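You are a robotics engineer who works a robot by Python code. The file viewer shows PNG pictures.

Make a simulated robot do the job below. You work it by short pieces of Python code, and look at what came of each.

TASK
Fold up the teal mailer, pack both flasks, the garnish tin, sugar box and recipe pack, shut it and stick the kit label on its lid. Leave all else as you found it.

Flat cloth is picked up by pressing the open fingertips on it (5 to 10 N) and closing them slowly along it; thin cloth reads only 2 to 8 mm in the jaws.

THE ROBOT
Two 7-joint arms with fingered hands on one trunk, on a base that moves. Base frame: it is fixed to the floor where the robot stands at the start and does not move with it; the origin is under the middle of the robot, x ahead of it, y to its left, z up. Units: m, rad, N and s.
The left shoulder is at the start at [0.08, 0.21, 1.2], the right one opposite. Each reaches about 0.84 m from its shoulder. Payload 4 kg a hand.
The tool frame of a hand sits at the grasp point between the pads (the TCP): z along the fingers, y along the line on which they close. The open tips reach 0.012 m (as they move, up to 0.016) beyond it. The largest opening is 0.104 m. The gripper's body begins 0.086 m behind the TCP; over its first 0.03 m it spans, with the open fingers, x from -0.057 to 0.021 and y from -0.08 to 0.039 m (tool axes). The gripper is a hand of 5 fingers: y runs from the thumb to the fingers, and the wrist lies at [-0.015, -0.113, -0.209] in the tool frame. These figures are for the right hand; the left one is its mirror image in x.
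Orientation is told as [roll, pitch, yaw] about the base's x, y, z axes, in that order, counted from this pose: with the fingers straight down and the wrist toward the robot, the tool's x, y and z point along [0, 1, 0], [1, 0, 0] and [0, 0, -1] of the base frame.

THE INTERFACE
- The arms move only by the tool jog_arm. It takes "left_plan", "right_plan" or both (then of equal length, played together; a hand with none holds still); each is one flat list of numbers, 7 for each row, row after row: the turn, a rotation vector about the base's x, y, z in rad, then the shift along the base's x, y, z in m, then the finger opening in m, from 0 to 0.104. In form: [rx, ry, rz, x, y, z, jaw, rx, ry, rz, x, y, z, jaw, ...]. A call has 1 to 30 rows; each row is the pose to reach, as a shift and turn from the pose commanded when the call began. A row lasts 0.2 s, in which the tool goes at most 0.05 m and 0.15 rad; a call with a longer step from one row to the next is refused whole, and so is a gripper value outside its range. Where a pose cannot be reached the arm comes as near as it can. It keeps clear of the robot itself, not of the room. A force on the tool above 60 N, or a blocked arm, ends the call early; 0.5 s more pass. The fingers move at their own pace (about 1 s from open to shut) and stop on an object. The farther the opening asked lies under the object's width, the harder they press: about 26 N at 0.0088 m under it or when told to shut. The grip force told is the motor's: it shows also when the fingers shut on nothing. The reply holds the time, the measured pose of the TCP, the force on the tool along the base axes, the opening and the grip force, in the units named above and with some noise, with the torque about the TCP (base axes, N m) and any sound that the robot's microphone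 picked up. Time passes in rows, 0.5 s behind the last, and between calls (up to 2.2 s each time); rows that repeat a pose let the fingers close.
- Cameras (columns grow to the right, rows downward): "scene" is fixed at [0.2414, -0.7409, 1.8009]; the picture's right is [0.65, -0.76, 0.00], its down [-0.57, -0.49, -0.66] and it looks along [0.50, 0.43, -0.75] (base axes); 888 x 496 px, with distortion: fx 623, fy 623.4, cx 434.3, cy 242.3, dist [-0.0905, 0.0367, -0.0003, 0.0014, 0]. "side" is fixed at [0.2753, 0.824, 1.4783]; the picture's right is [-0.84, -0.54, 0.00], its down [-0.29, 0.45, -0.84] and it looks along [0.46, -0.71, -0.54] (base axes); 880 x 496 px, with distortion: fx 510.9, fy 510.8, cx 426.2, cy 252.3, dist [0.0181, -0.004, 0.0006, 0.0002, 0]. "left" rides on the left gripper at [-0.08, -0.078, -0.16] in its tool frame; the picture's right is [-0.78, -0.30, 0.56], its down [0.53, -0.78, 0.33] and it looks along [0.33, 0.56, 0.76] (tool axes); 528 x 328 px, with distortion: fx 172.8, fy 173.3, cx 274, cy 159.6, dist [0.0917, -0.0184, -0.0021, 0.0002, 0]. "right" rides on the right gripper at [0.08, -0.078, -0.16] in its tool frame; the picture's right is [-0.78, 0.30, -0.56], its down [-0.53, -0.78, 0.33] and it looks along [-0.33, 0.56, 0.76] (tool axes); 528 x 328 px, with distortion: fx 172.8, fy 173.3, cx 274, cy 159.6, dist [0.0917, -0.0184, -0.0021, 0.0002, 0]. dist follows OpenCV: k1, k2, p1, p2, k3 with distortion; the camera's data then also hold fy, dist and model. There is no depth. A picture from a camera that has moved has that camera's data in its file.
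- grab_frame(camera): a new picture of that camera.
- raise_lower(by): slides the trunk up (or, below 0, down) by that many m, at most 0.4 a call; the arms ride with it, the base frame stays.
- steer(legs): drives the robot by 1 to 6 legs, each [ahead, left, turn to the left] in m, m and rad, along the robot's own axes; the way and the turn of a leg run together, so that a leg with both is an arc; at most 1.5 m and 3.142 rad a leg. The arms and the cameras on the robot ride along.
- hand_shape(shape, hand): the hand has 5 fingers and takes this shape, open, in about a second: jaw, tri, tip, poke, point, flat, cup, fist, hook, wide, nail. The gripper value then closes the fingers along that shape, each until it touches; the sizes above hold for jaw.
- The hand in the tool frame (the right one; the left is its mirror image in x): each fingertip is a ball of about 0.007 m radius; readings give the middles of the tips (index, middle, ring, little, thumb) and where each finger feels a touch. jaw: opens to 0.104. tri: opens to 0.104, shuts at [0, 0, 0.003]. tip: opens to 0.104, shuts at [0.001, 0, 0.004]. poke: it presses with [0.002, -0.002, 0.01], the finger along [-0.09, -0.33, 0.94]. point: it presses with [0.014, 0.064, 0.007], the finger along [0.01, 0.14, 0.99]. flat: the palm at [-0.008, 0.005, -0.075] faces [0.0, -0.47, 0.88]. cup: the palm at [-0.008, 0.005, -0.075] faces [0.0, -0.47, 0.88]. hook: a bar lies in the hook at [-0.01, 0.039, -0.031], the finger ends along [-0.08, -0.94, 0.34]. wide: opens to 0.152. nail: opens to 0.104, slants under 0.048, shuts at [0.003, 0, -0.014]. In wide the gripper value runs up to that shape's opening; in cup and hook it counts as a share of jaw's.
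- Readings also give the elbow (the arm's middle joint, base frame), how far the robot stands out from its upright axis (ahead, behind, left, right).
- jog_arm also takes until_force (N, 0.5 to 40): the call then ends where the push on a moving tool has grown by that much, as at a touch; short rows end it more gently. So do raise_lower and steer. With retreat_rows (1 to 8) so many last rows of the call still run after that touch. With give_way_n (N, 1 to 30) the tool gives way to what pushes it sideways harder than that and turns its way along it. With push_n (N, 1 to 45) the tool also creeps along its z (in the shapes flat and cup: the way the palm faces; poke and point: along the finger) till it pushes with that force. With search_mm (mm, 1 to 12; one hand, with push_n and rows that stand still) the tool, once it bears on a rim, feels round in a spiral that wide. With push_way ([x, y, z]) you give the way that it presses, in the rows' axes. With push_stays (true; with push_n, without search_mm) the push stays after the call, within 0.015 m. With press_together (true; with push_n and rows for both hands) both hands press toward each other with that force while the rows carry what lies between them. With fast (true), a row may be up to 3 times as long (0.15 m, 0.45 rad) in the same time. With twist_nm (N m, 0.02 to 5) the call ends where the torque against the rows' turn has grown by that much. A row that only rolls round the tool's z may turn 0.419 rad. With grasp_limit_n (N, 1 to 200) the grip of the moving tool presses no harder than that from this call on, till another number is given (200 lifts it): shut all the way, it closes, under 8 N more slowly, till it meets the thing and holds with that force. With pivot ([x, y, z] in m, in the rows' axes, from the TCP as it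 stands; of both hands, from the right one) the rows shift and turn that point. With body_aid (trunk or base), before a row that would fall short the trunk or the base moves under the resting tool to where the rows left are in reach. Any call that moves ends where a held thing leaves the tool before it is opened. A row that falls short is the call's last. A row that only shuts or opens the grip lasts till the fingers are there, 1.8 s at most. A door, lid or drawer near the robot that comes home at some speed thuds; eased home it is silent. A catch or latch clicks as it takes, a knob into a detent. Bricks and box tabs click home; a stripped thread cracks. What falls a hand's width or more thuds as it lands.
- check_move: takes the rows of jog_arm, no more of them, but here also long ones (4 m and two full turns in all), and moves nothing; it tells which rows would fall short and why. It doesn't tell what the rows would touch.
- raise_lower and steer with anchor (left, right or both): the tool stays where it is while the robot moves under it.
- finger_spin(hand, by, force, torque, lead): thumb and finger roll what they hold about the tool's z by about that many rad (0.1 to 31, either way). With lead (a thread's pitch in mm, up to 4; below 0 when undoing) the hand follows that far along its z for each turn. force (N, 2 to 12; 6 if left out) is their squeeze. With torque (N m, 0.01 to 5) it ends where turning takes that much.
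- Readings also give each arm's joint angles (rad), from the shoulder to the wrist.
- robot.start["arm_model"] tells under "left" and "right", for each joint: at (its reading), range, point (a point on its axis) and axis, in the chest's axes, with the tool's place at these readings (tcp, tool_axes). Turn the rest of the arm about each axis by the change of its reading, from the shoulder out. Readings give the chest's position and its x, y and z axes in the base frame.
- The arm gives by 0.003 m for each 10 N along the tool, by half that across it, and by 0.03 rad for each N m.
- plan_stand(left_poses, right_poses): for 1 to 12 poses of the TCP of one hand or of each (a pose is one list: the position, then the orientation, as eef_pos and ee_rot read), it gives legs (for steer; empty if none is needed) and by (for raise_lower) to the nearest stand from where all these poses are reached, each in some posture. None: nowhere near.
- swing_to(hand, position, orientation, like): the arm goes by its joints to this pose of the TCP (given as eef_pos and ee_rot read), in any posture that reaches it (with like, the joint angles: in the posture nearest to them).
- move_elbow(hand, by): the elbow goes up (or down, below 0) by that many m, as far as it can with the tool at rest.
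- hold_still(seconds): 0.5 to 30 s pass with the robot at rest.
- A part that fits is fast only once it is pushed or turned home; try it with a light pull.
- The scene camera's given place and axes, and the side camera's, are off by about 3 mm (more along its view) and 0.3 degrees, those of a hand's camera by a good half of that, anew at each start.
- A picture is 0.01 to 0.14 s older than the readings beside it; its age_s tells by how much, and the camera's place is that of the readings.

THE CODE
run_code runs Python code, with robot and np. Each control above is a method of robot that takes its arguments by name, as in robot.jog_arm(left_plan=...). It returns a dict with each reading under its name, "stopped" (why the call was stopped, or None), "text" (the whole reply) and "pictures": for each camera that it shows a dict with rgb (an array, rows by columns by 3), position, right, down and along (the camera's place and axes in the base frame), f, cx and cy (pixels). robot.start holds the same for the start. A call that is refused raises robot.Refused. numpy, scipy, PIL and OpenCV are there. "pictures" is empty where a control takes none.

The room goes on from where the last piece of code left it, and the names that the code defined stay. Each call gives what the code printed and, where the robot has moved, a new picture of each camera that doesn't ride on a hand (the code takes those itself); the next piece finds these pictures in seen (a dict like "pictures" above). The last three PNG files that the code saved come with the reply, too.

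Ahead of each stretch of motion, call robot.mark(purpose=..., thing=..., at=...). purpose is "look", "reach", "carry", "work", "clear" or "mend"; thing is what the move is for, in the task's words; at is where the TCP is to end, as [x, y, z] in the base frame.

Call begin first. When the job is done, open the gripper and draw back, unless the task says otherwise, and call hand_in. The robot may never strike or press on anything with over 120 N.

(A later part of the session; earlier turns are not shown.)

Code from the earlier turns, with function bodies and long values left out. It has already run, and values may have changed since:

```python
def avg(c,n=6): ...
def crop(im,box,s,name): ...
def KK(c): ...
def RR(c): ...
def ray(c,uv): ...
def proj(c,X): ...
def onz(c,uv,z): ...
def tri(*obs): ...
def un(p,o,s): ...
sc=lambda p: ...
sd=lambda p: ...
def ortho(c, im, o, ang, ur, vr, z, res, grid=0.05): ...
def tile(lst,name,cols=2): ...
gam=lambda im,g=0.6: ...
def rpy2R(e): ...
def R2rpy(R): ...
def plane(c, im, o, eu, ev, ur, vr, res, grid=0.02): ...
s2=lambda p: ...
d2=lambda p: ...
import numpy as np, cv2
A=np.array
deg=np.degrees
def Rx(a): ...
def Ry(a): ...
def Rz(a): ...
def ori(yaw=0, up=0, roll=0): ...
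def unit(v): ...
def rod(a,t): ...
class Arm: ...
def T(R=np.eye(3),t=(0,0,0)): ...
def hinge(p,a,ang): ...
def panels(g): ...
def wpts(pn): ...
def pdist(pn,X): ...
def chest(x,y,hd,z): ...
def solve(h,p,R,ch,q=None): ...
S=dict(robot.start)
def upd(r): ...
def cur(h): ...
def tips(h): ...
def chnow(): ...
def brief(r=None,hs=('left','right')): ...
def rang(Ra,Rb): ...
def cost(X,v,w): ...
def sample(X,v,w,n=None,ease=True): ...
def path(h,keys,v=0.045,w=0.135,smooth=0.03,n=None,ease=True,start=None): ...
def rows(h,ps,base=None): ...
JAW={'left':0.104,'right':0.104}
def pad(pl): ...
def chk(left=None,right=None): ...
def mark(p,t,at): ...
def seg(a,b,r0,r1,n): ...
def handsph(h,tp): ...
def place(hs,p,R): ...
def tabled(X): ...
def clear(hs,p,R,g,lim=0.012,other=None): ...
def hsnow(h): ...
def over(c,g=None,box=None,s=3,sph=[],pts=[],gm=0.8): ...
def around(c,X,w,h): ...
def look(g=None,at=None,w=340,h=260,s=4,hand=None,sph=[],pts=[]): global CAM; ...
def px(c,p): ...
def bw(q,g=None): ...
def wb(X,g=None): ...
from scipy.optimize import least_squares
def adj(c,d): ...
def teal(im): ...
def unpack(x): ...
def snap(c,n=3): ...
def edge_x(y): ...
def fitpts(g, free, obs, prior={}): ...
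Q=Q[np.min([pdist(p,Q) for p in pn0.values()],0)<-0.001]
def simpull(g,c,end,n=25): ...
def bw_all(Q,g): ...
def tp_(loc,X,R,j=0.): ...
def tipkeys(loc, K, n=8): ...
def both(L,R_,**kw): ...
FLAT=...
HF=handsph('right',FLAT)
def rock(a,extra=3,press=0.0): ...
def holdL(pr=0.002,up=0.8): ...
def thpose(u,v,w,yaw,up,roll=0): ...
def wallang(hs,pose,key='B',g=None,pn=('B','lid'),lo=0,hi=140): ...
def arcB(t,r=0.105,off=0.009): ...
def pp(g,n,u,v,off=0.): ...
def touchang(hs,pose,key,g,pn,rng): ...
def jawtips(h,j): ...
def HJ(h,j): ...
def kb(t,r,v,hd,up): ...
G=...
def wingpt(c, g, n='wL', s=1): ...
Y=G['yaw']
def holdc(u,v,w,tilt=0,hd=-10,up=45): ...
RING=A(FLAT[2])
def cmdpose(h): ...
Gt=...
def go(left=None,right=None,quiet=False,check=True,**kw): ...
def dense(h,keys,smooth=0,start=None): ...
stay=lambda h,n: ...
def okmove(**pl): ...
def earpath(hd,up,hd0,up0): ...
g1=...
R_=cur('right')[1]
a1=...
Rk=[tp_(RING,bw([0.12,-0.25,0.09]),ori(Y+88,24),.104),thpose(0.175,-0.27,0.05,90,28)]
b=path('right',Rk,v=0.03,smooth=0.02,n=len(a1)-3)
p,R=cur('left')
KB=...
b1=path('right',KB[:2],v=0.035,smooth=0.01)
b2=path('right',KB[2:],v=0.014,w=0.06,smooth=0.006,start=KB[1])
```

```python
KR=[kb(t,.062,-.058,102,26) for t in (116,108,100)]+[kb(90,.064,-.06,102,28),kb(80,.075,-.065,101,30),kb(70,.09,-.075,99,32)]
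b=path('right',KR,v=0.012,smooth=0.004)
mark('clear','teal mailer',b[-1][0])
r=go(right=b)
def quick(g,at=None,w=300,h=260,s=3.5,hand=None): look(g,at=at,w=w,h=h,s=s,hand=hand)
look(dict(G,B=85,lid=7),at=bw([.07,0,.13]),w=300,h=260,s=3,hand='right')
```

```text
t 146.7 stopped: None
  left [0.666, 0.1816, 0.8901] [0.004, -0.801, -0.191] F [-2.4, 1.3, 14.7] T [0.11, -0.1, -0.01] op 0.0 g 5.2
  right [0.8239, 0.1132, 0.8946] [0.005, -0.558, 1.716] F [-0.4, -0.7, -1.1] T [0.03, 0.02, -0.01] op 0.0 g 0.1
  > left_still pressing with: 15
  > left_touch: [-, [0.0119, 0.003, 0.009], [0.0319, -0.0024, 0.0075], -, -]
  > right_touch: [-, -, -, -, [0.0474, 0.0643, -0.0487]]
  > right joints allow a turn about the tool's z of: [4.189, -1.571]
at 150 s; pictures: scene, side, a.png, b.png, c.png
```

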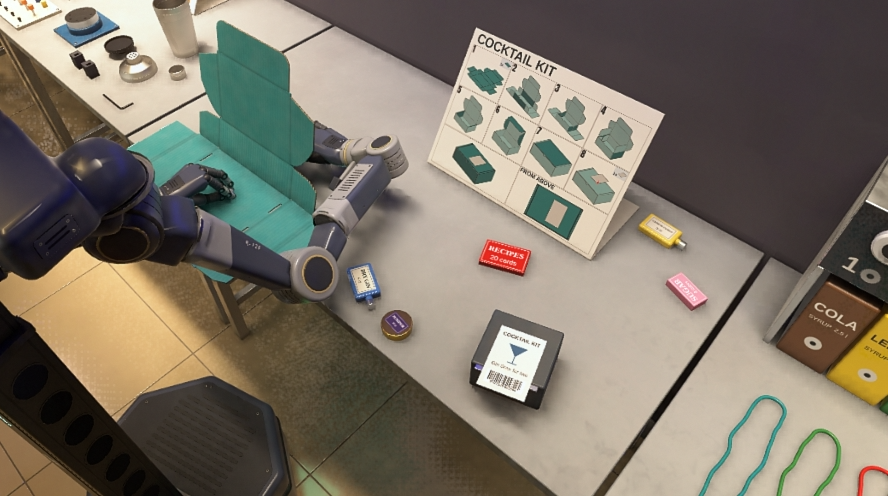

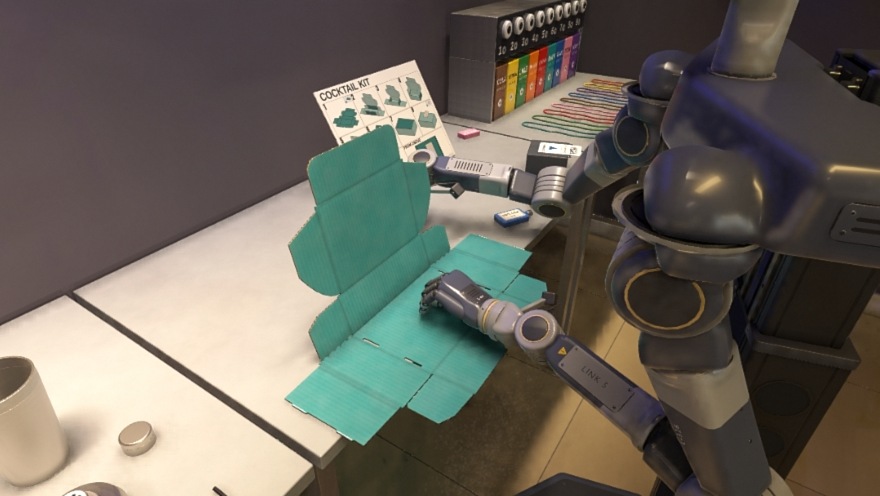

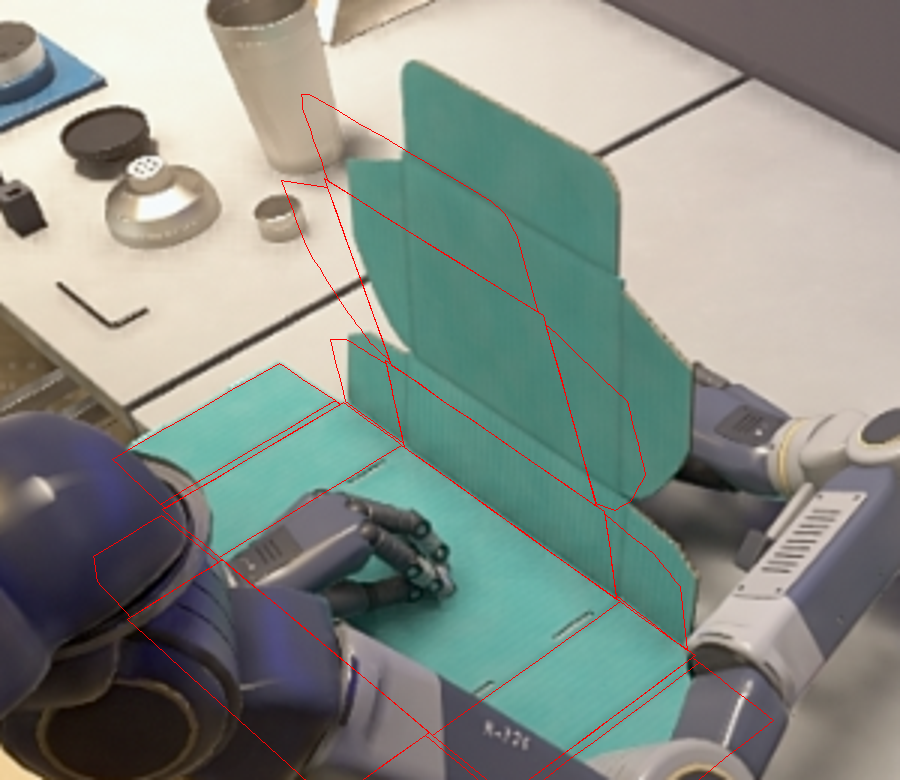

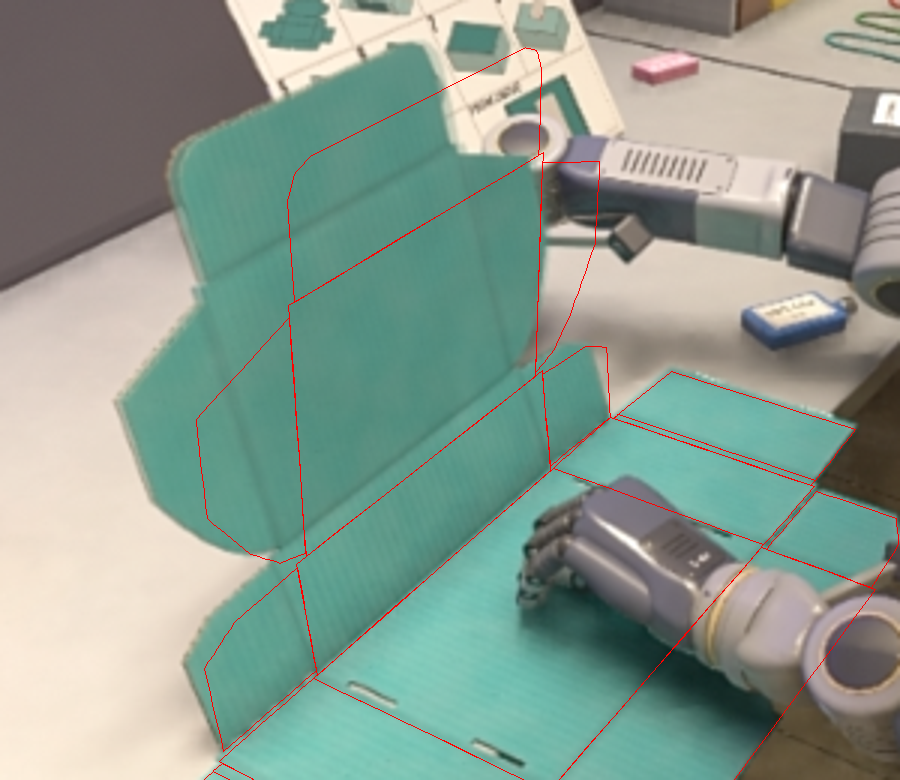

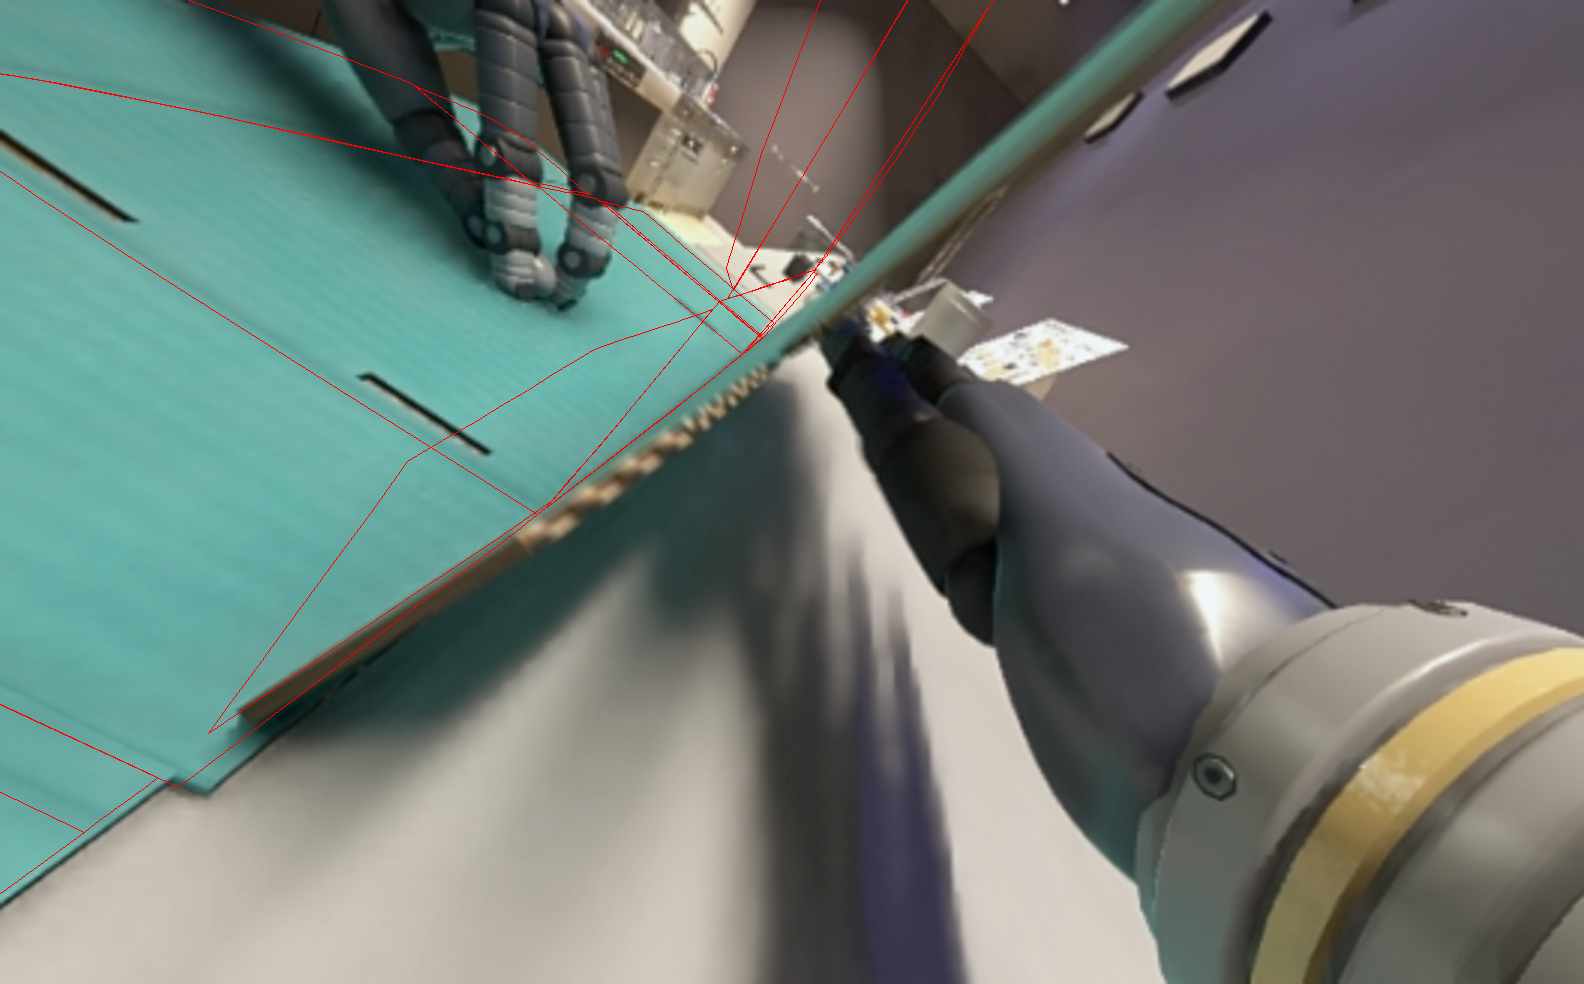

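```python
r=upd(robot.hold_still(seconds=3));print(S['right_mean force'],r['text'].count('right_touch'))
```

```text
[0.11, -0.12, 0.03] 0
at 155 s; pictures: scene, side
```

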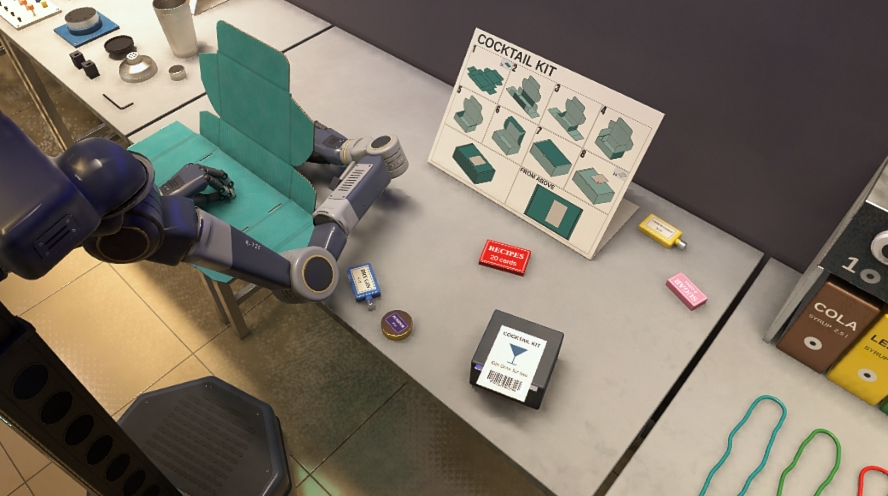

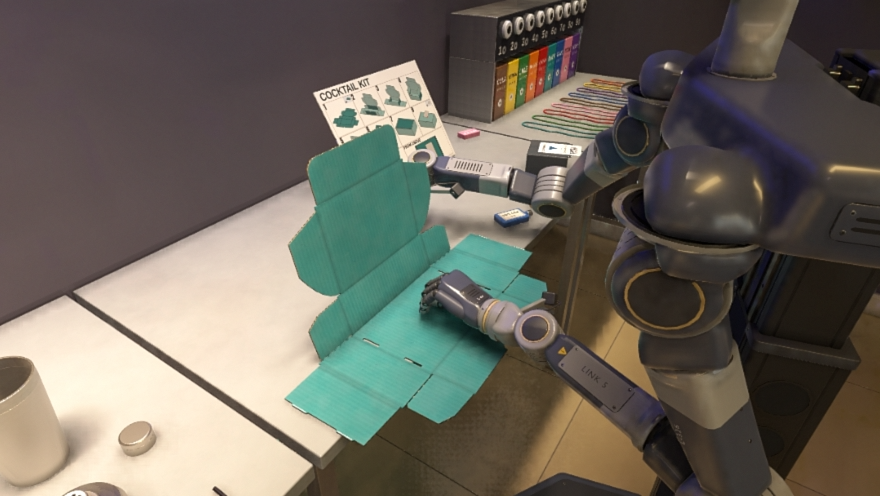

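```python
HL0=hsnow('left')
K1=[kb(80,.075,-.062,101,30),kb(90,.066,-.058,102,28)]+[kb(t,r_,-.058,102,26) for t,r_ in ((100,.066),(110,.066),(119,.065),(127,.063))]
K2=[kb(t,r_,-.058,hd,up) for t,r_,hd,up in ((134,.061,101,23),(141,.059,100,20),(146,.058,99,18),(150,.057,98,17))]
KL=[holdc(0.008,-0.018,0.009),holdc(-0.05,0.0,0.012),holdc(-0.135,0.17,0.015,hd=-20)]
b1=path('right',K1,v=0.014,smooth=0.004)
a=path('left',KL,v=0.04,smooth=0.01)
b2=path('right',K2,v=0.006,w=0.04,smooth=0,start=K1[-1])
for k in a: print(clear(HL0,*k[:2],dict(G,B=128,lid=9)),end=' ; ')
print()
for k in K2:
    t=wallang(HF,k,hi=170);g=dict(G,B=t,lid=10);print(t,clear(HF,*k[:2],g),'|',clear(HL0,*KL[-1][:2],g,lim=.03))
print(okmove(left=a),okmove(right=b1+b2),len(a),len(b2))
```

```text
bot-idxT:8 lid-litP:9 table-idxT:10 ; bot-idxT:10 ; bot-idxT:11 ; bot-idxT:11 F-idxT:11 ; F-idxT:12 ;  ;  ;  ; 
134.0 B-thT:-0 lid-thT:10 | F-idxT:27 eFL-idxT:13
141.0 B-thT:-0 | F-idxT:27 eFL-idxT:13
146.0 B-thT:-0 | F-idxT:27 eFL-idxT:13
149.0 B-thT:-1 | F-idxT:27 eFL-idxT:13 wL-ringP:28
(True, 'every row is in reach') (True, 'every row is in reach') 8 6
at 157 s; pictures: scene, side
```

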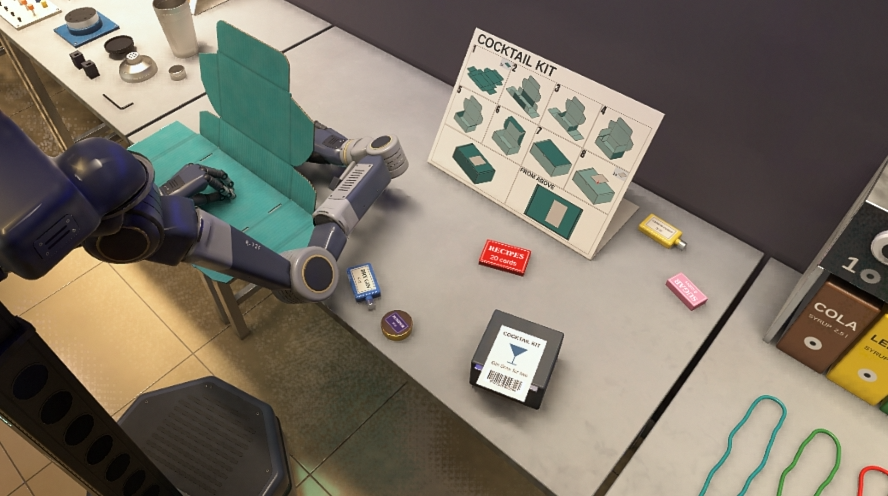

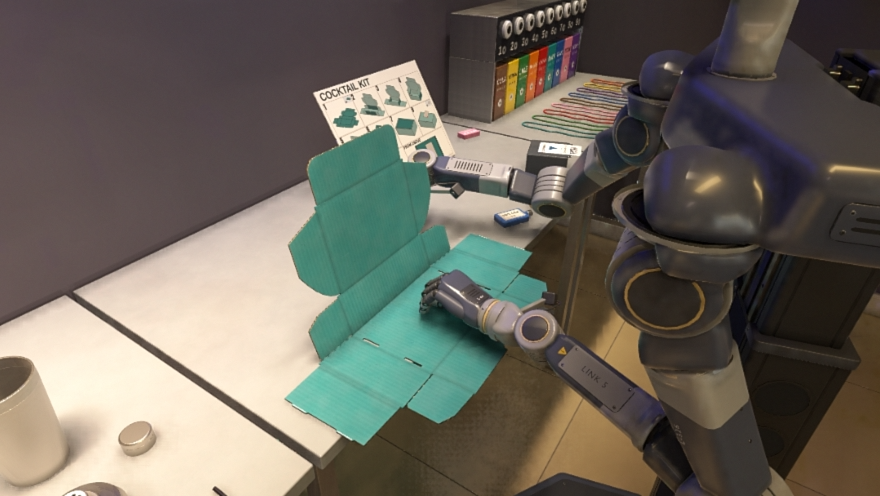

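```python
mark('work','teal mailer',K2[-1][0])
r=go(right=b1,quiet=True)
a=path('left',KL,v=0.04,smooth=0.01)
r=go(left=a,right=[K1[-1]]*4+b2)
look(dict(G,B=149,lid=10),at=bw([-.03,0,.05]),w=360,h=280,s=3,hand='right')
```

```text
t 162.6 stopped: None
  left [0.5206, 0.3703, 0.9001] [0.006, -0.773, -0.349] F [0.5, 0.5, -0.3] T [0.02, -0.03, 0.0] op 0.0 g 26.7
  right [0.7448, 0.1139, 0.8566] [0.009, -0.29, 1.707] F [0.3, -1.1, -0.2] T [0.02, 0.03, 0.0] op 0.0 g 0.1
  > left joints allow a turn about the tool's z of: [3.665, -1.745]
  > right joints allow a turn about the tool's z of: [2.618, -2.269]
at 166 s; pictures: scene, side, a.png, b.png, c.png
```

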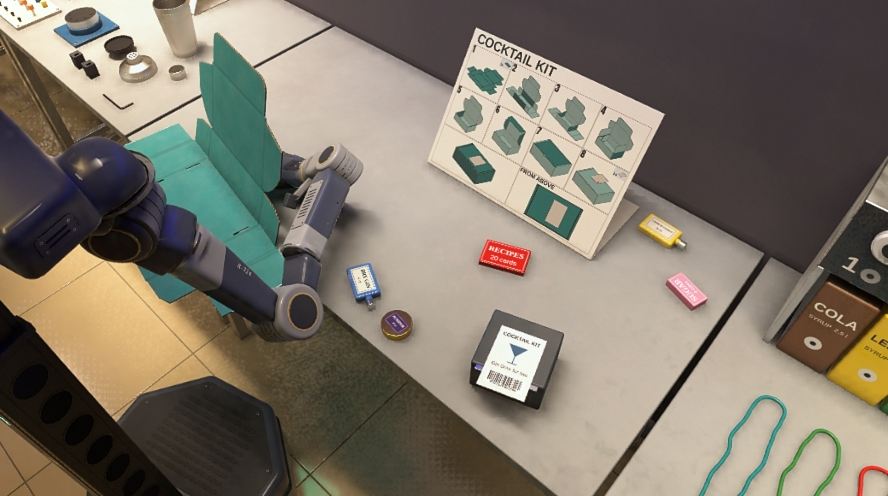

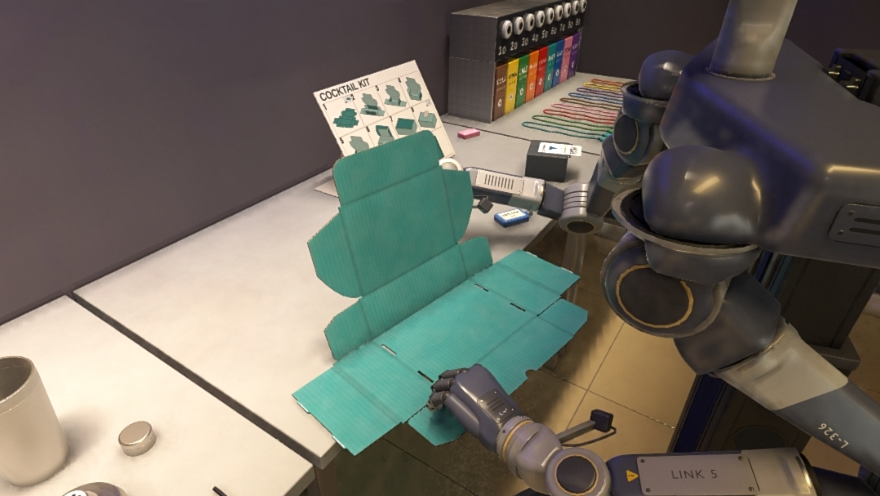

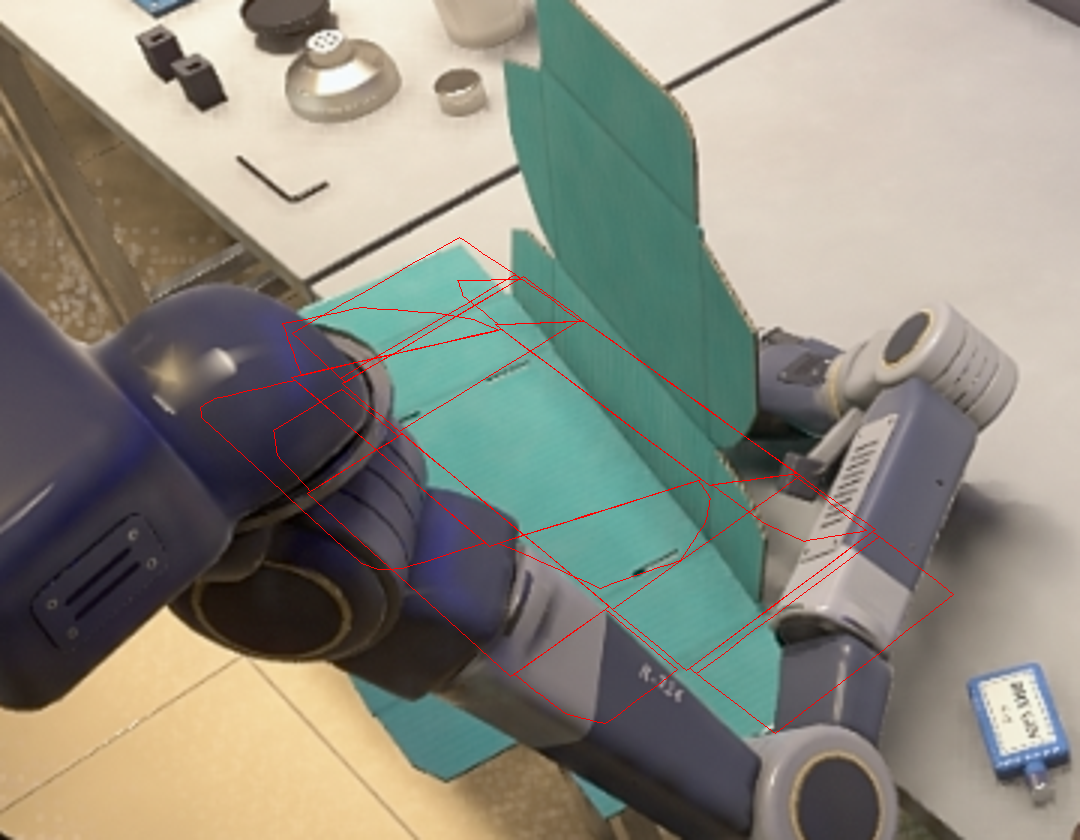

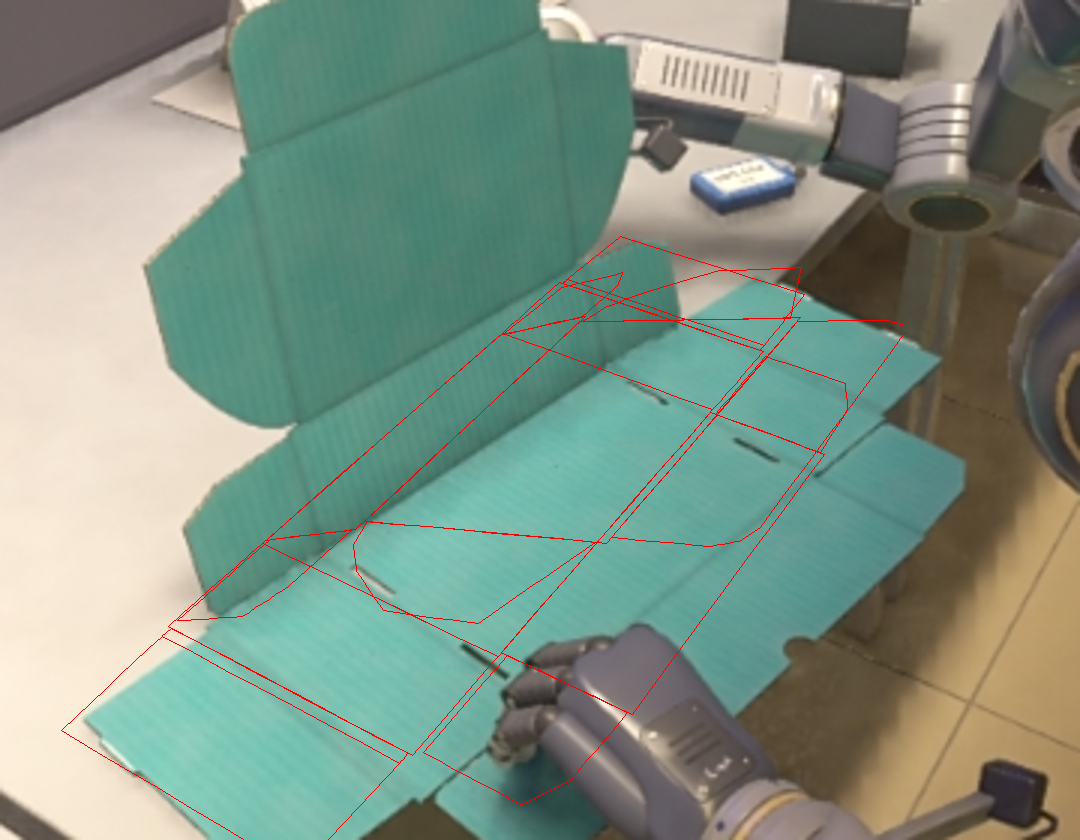

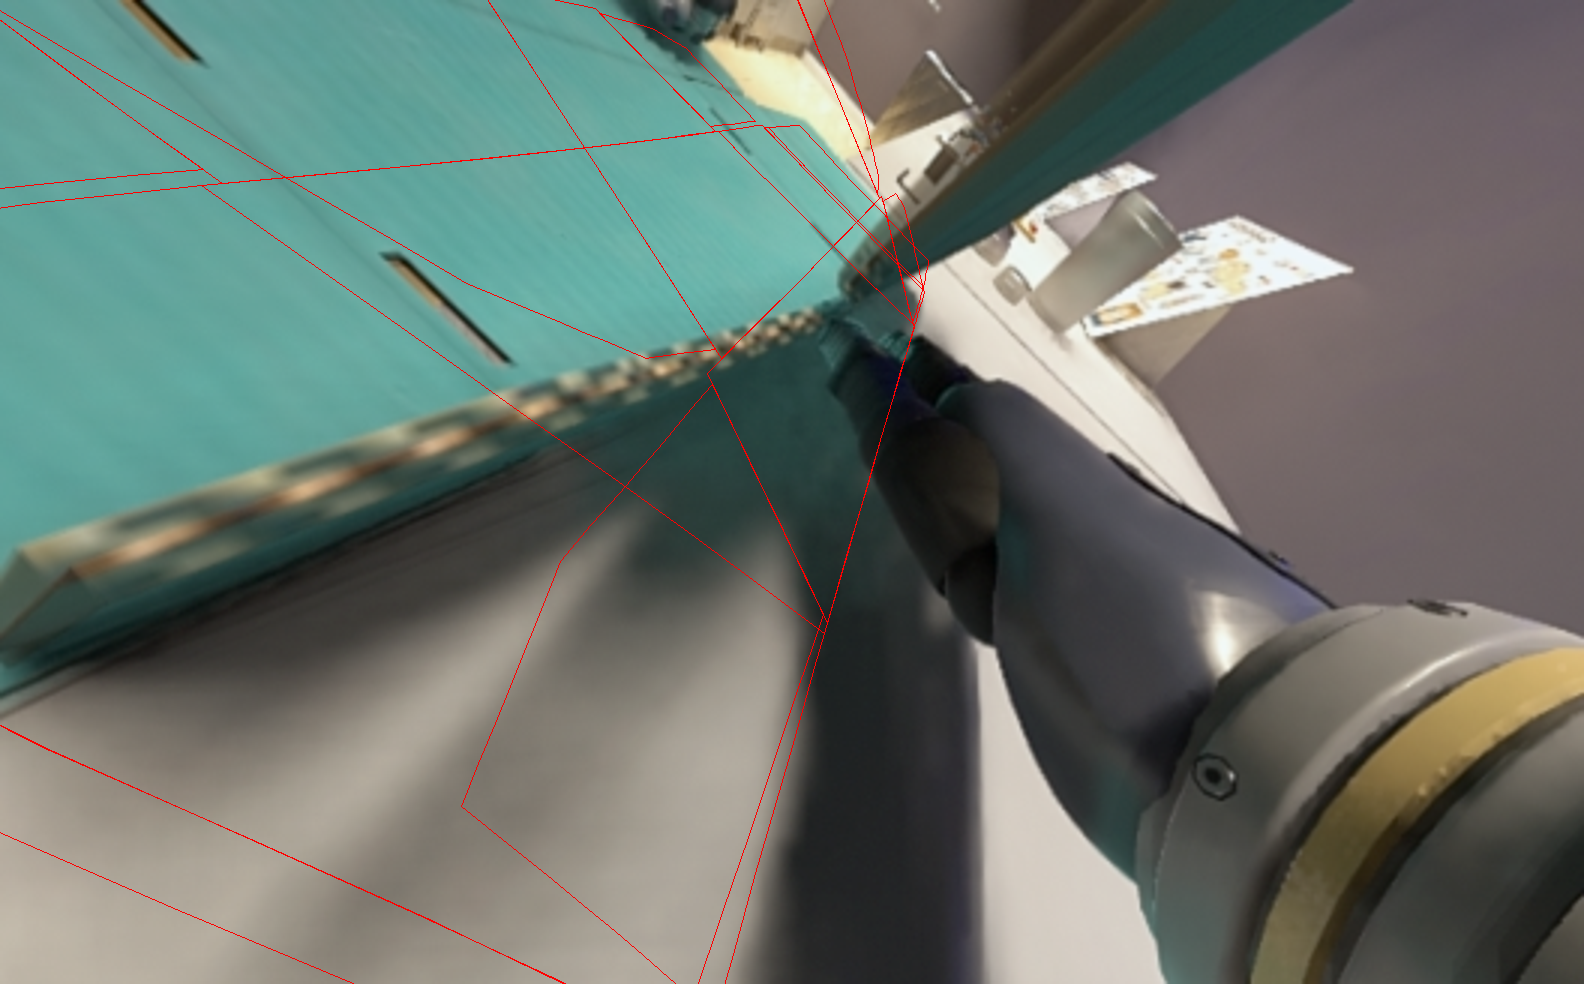

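```python
G=fitpts(dict(G,x=.6,yaw=-12,B=70,lid=7),['x','y','yaw','B','lid'],[('iL',(.0755,.288),'scene',(459,245)),('wL',(.287,.186),'scene',(505,62)),('wR',(.287,-.186),'scene',(755,325)),('eBL',(.141,.2015),'scene',(512,231)),('bot',(.044,-.121),'scene',(656,563)),('bot',(.044,.121),'scene',(507,372)),('eFR',(-.141,-.2015),'scene',(445,780)),
('iL',(.0755,.288),'side',(84,721)),('wL',(.287,.186),'side',(143,266)),('wR',(.287,-.186),'side',(627,45)),('eBL',(.141,.2015),'side',(183,528)),('bot',(.044,.121),'side',(373,579)),('bot',(-.044,.121),'side',(485,661)),('bot',(.044,-.121),'side',(648,392)),('bot',(-.044,-.121),'side',(756,450)),('iR',(-.0755,-.288),'side',(940,357))])
def com(g):
    o=np.zeros(3);W=0
    for n,pn in panels(g).items():
        p=pn[1];x,y=p[:,0],p[:,1];cr=x*np.roll(y,-1)-np.roll(x,-1)*y;a=cr.sum()/2
        c=A([((x+np.roll(x,-1))*cr).sum(),((y+np.roll(y,-1))*cr).sum(),0])/(6*a);o+=abs(a)*(pn[0][:3,:3]@c+pn[0][:3,3]);W+=abs(a)
    return o/W
c_=com(G);print(c_,edge_x(c_[1]))
print(wb(tips('left')),wb(tips('right')))
print(clear(hsnow('left'),*cur('left'),G,lim=.03),'|',clear(HF,*cur('right'),G,lim=.03))
ortho(CAM['side'],CAM['side']['rgb'],(0,0),0,(0.38,0.8),(-0.15,0.56),0.882,0.0006,0.05).save('a.png')
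```

```text
{'x': 0.6047, 'y': 0.2146, 'yaw': -11.0857, 'B': 72.0081, 'lid': 7.9967} res [0.6 1.7 2.7 1.  0.4 0.7 0.7 0.3 0.3 0.7 0.2 0.9 0.8 1.2 0.9 1.2]
[0.6389 0.2079 0.9423] 0.6177699995751607
[[-0.1134  0.1318  0.0158]
 [-0.1035  0.1477  0.019 ]
 [-0.1079  0.1641  0.0196]
 [-0.1102  0.1796  0.0308]
 [-0.1113  0.1391  0.0206]] [[ 0.1178  0.0049  0.0253]
 [ 0.1368  0.0223  0.0234]
 [ 0.1603  0.0207  0.0256]
 [ 0.1891  0.0043  0.031 ]
 [ 0.1059 -0.0459  0.0372]]
bot-midT:27 F-idxT:9 eFL-idxT:7 sL-midT:21 | B-thT:4 lid-thD:29 wR-cam:19 table-midT:18
at 166 s; pictures: a.png
```

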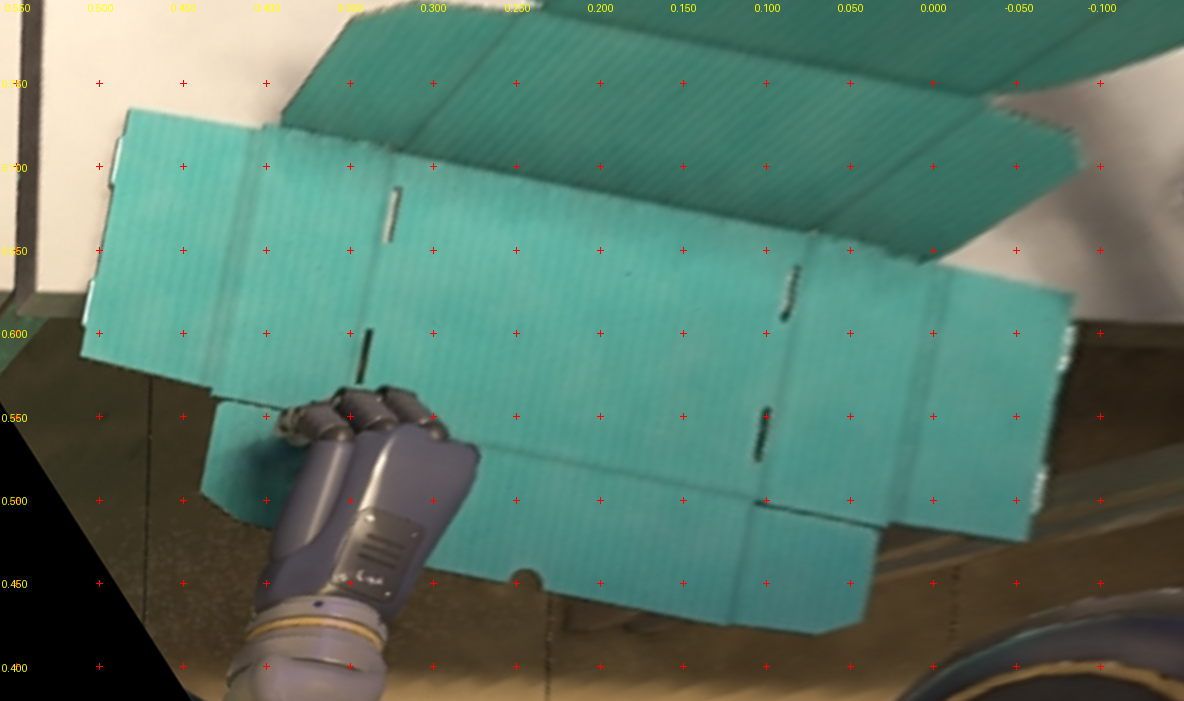

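```python
pr,Rr=cur('right');p,R=cur('left')
Rk=[(pr+[0.012,-0.03,0.004],Rr,.104),thpose(0.175,-0.29,0.07,95,26)]
G0=dict(G);Gn=dict(G,x=0.664,y=0.208,yaw=-1.0);G,Y=Gn,-1.0;Rk[1]=thpose(0.14,-0.27,0.06,94,26);G=G0
Lk=[(p+[0,0,0.04],R,0),(bw([-0.10,-0.03,0.085]),ori(-6,22),0)]
a,b=both(Lk,Rk,smooth=0.015,v=0.04)
for k,k2 in zip(a,b): print(clear(hsnow('left'),*k[:2],G,lim=.02),'|',clear(HF,*k2[:2],G,lim=.02),end=' ; ')
mark('mend','teal mailer',Lk[-1][0])
r=go(left=a,right=b)
r=upd(robot.hand_shape(shape='flat',hand='left'));JAW['left']=0.104;print(S['left_fingertips'])
def simpush(g,c,d,n=30,mu=0.5):
    g=dict(g);c=A([c[0],c[1],0.]);st=A(d)/n;Qb=Q[Q[:,0]<0.081];out=[]
    for i in range(n):
        W=bw_all(Qb,g)[:,:2];W=W[W[:,0]>edge_x(W[:,1])];cm=com(g)[:2];D_=W-cm
        so=least_squares(lambda a:(np.exp(D_@a)@D_)/np.exp(D_@a).sum()*100,[0,0]);wt=np.exp(D_@so.x)
        P_=bw(c,g)[:2];r=W-P_;ws=np.linspace(-.05,.05,401);w=ws[np.argmin([(wt*np.hypot(st[0]-w*r[:,1],st[1]+w*r[:,0])).sum() for w in ws])]
        g['yaw']+=deg(w);g['x'],g['y']=P_+st-(Rz(g['yaw'])@c)[:2]
    return g
for v0 in (-0.03,-0.05,-0.07,-0.09):
    g=simpush(G,(0.08,v0),(0.06-v0*0.17,0.005));print(v0,round(g['x'],3),round(g['y'],3),round(g['yaw'],1))
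```

```text
| B-thT:14 ;  |  ;  |  ;  |  ;  |  ;  |  ;  |  ; Traceback (most recent call last):
  File "code47", line 9, in <module>
    r=go(left=a,right=b)
  File "code35", line 7, in go
    if 'every row is in reach' not in t: raise RuntimeError(t)
                                         ^^^^^^^^^^^^^^^^^^^^^
RuntimeError: left hand would fall short: row 4, 5, 6, 7 (row 4: the arm would meet the robot's body; short by 0.016 m and 0.035 rad; the last pose is in reach with the trunk moved by 0.05 m; with body_aid the robot looks for a place from which the rows are in reach)
left fingertips at the last pose, as now bent (base frame): [[0.499, 0.198, 0.963], [0.51, 0.214, 0.963], [0.505, 0.231, 0.967], [0.505, 0.247, 0.979], [0.504, 0.206, 0.967]]
right fingertips at the last pose, as now bent (base frame): [[0.824, -0.017, 0.939], [0.846, -0.005, 0.939], [0.869, -0.013, 0.94], [0.892, -0.038, 0.94], [0.798, -0.064, 0.942]]
at 166 s; pictures: scene, side
```

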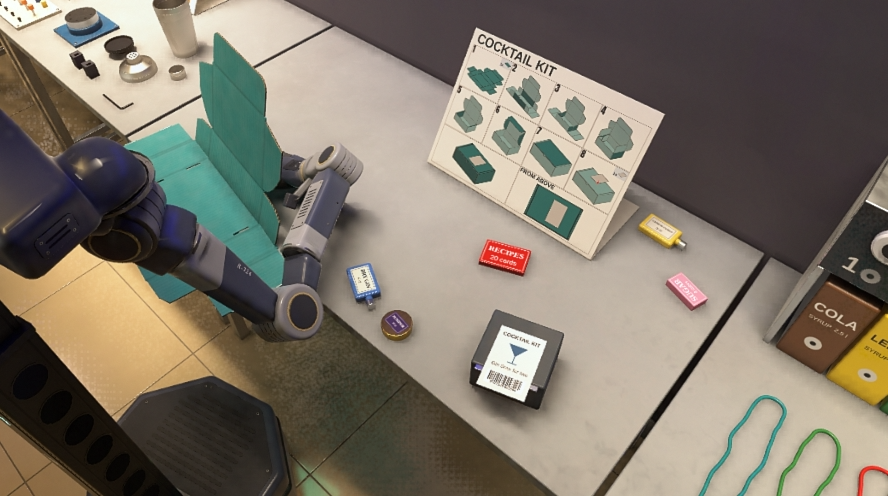

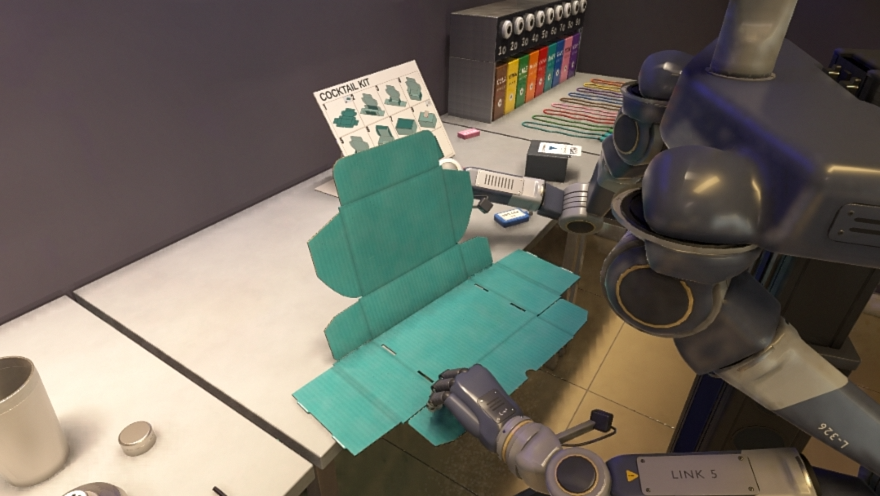

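```python
FLATL=A(FLAT)*[-1,1,1];HFL=handsph('left',FLATL);MIDLF=FLATL[1]
Lk=[(p+[0.01,0,0.03],R,0),(bw([-0.045,-0.02,0.065]),ori(-15,35),0)]
a,b=both(Lk,Rk,smooth=0.015,v=0.04)
print(clear(HFL,*Lk[-1][:2],G,lim=.03),clear(HJ('left',.104),*Lk[-1][:2],G,lim=.03))
hp=tp_(MIDLF,bw([-0.02,-0.03,0.009],Gn),ori(-15,22),0)
print(okmove(left=a+[hp]))
mark('mend','teal mailer',Lk[-1][0])
r=go(left=a,right=b)
r=upd(robot.hand_shape(shape='flat',hand='left'));JAW['left']=0.104;print(S['left_fingertips'])
def simpush(g,c,d,n=30):
    g=dict(g);c=A([c[0],c[1],0.]);st=A(d)/n;Qb=Q[Q[:,0]<0.081]
    for i in range(n):
        W=bw_all(Qb,g)[:,:2];W=W[W[:,0]>edge_x(W[:,1])];cm=com(g)[:2];D_=W-cm
        so=least_squares(lambda a:(np.exp(D_@a)@D_)/np.exp(D_@a).sum()*100,[0,0]);wt=np.exp(D_@so.x)
        P_=bw(c,g)[:2];r=W-P_;ws=np.linspace(-.05,.05,401);w=ws[np.argmin([(wt*np.hypot(st[0]-w*r[:,1],st[1]+w*r[:,0])).sum() for w in ws])]
        g['yaw']+=deg(w);g['x'],g['y']=P_+st-(Rz(g['yaw'])@c)[:2]
    return g
for v0 in (-0.03,-0.05,-0.07,-0.09):
    g=simpush(G,(0.08,v0),(0.06-v0*0.17,0.005));print(v0,round(g['x'],3),round(g['y'],3),round(g['yaw'],1))
```

```text
bot-thT:22 F-thT:20
(True, 'every row is in reach')
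t 168.5 stopped: None
  left [0.5565, 0.2024, 0.9461] [-0.005, -0.614, -0.264] F [0.1, -0.4, -0.2] T [0.01, 0.01, -0.02] op 0.0 g 25.6
  right [0.8396, -0.0936, 0.8748] [0.003, -0.459, 1.617] F [-0.5, -1.4, 0.6] T [0.03, 0.02, -0.01] op 0.0 g 0.0
  > left joints allow a turn about the tool's z of: [1.92, -0.175]
  > right joints allow a turn about the tool's z of: [4.712, -0.524]
[[-0.0115, 0.0926, -0.0197], [0.0121, 0.1006, -0.0132], [0.0321, 0.0934, -0.0178], [0.0569, 0.0688, -0.0294], [-0.0439, 0.0534, -0.0448]]
-0.03 0.662 0.203 1.0
-0.05 0.661 0.203 1.8
-0.07 0.659 0.202 2.3
-0.09 0.657 0.202 2.8
at 169 s; pictures: scene, side
```

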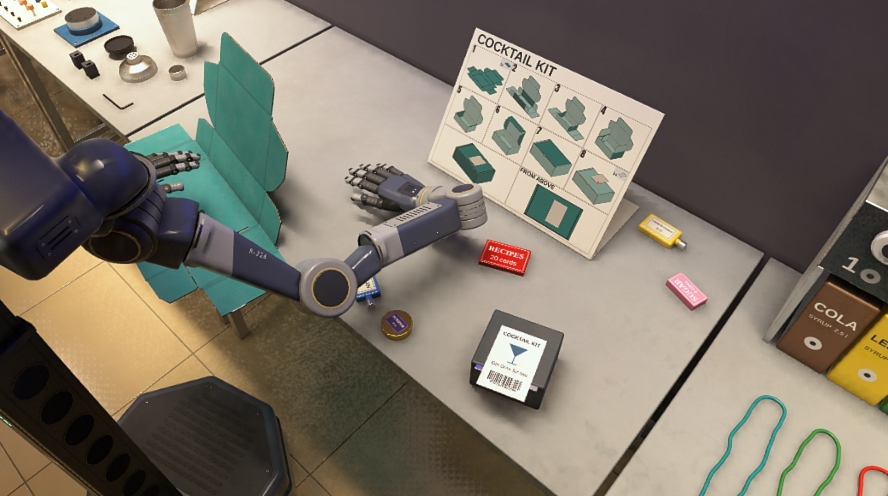

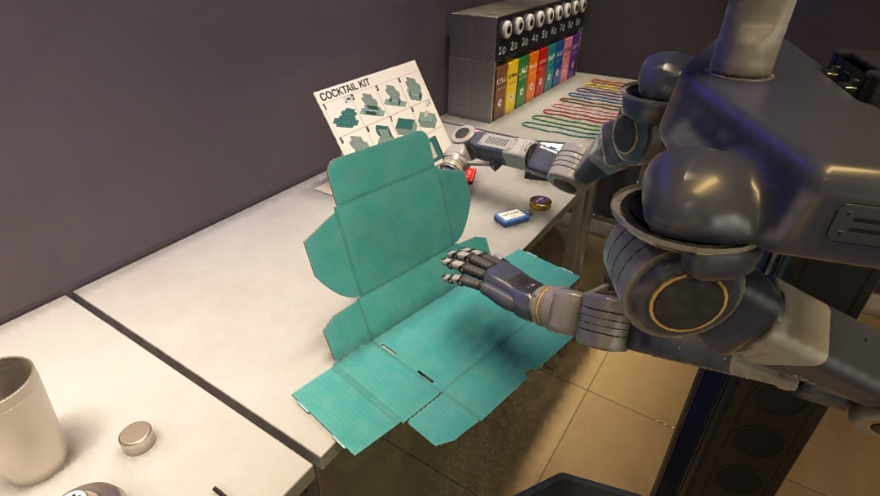

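```python
R_=ori(-12,16);Xs=bw([0.062,-0.025,0.0125]);Xc=bw([0.076,-0.025,0.012]);Xe=Xc+[0.068,0.008,0]
a=path('left',[tp_(MIDLF,Xs+[-0.008,0,0.012],R_,.104),tp_(MIDLF,Xs,R_,.104)],v=0.03,smooth=0.01)
a+=path('left',[tp_(MIDLF,Xe,R_,.104)],v=0.014,start=a[-1])
print(clear(HFL,*tp_(MIDLF,Xs,R_)[:2],G))
mark('mend','teal mailer',a[-1][0])
r=go(left=a)
print(S['left_fingertips'],wb(tips('left')))
look(dict(Gn,B=67,lid=7),at=bw([.03,0,.08],Gn),w=360,h=300,s=3,hand='right')
```

```text
bot-midT:4 table-midT:7
Traceback (most recent call last):
  File "code49", line 7, in <module>
    r=go(left=a)
  File "code35", line 7, in go
    if 'every row is in reach' not in t: raise RuntimeError(t)
                                         ^^^^^^^^^^^^^^^^^^^^^
RuntimeError: left hand would fall short: row 2, 3, 4, 5, 6, 7, 8, 9, 10, 11, 12 (row 2: the arm would meet the robot's body; short by 0.023 m and 0.087 rad; another posture of the arm reaches the last pose; with body_aid the robot looks for a place from which the rows are in reach)
left fingertips at the last pose, as now bent (base frame): [[0.726, 0.166, 0.89], [0.74, 0.185, 0.885], [0.736, 0.208, 0.888], [0.715, 0.237, 0.892], [0.676, 0.143, 0.903]]
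at 169 s; pictures: scene, side
```

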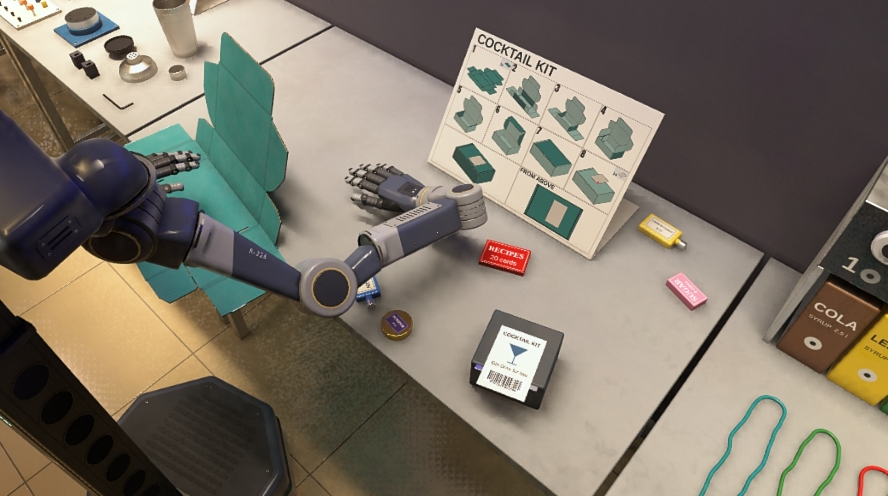

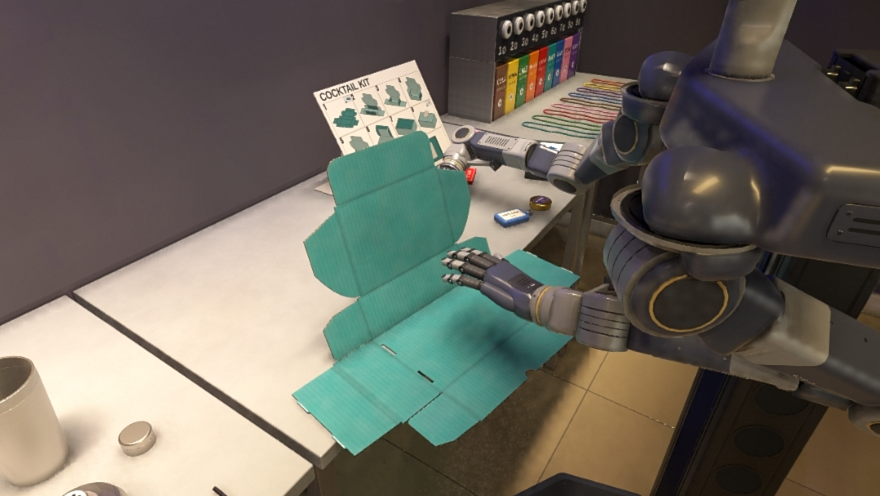

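```python
print(S['left_joint angles'],S['left_elbow'],S['chest position'])
def pushpath(hd,up,hd0,up0):
    R_=ori(hd,up)
    a=path('left',[tp_(MIDLF,Xs+[-0.015,0,0.03],ori(hd0,up0),.104),tp_(MIDLF,Xs,R_,.104)],v=0.03,smooth=0.01)
    return a+path('left',[tp_(MIDLF,Xe,R_,.104)],v=0.014,start=a[-1])
for a in ((-12,22,-15,33),(-20,22,-20,33),(-28,22,-25,33),(-5,22,-8,33),(-20,16,-20,30),(-15,24,-15,36)):
    pa=pushpath(*a);print(a,okmove(left=pa),clear(HFL,*tp_(MIDLF,Xs,ori(a[0],a[1]))[:2],G))
```

```text
[0.257, -1.056, -0.637, 2.409, -2.683, 0.407, 2.066] [0.0546, 0.2356, 1.063] [0.2718, 0.13, 1.1986]
(-12, 22, -15, 33) (False, "left hand would fall short: row 5, 6, 7, 8, 9, 10, 11, 12, 13 (row 5: the arm would meet the robot's body; short by 0.007 m and 0.087 rad; another pos") bot-midT:4 table-midT:7
(-20, 22, -20, 33) (False, "left hand would fall short: row 6, 7, 8, 9, 10, 11, 12, 13 (row 6: the arm would meet the robot's body; short by 0.004 m and 0.052 rad; another postur") bot-midT:4 table-midT:7
(-28, 22, -25, 33) (True, 'every row is in reach') bot-midT:4 table-midT:7
(-5, 22, -8, 33) (False, "left hand would fall short: row 4, 5, 6, 7, 8, 9, 10, 11, 12, 13 (row 4: the arm would meet the robot's body; short by 0.007 m and 0.017 rad; another ") bot-midT:4 table-midT:7
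(-20, 16, -20, 30) (False, "left hand would fall short: row 5, 6, 7, 8, 9, 10, 11, 12, 13 (row 5: the arm would meet the robot's body; short by 0.004 m and 0.105 rad; another pos") bot-midT:4 table-midT:7
(-15, 24, -15, 36) (False, "left hand would fall short: row 5, 6, 7, 8, 9, 10, 11, 12, 13 (row 5: the arm would meet the robot's body; short by 0.003 m and 0.035 rad; another pos") bot-midT:4 F-thP:10 table-midT:7
at 169 s; pictures: scene, side
```

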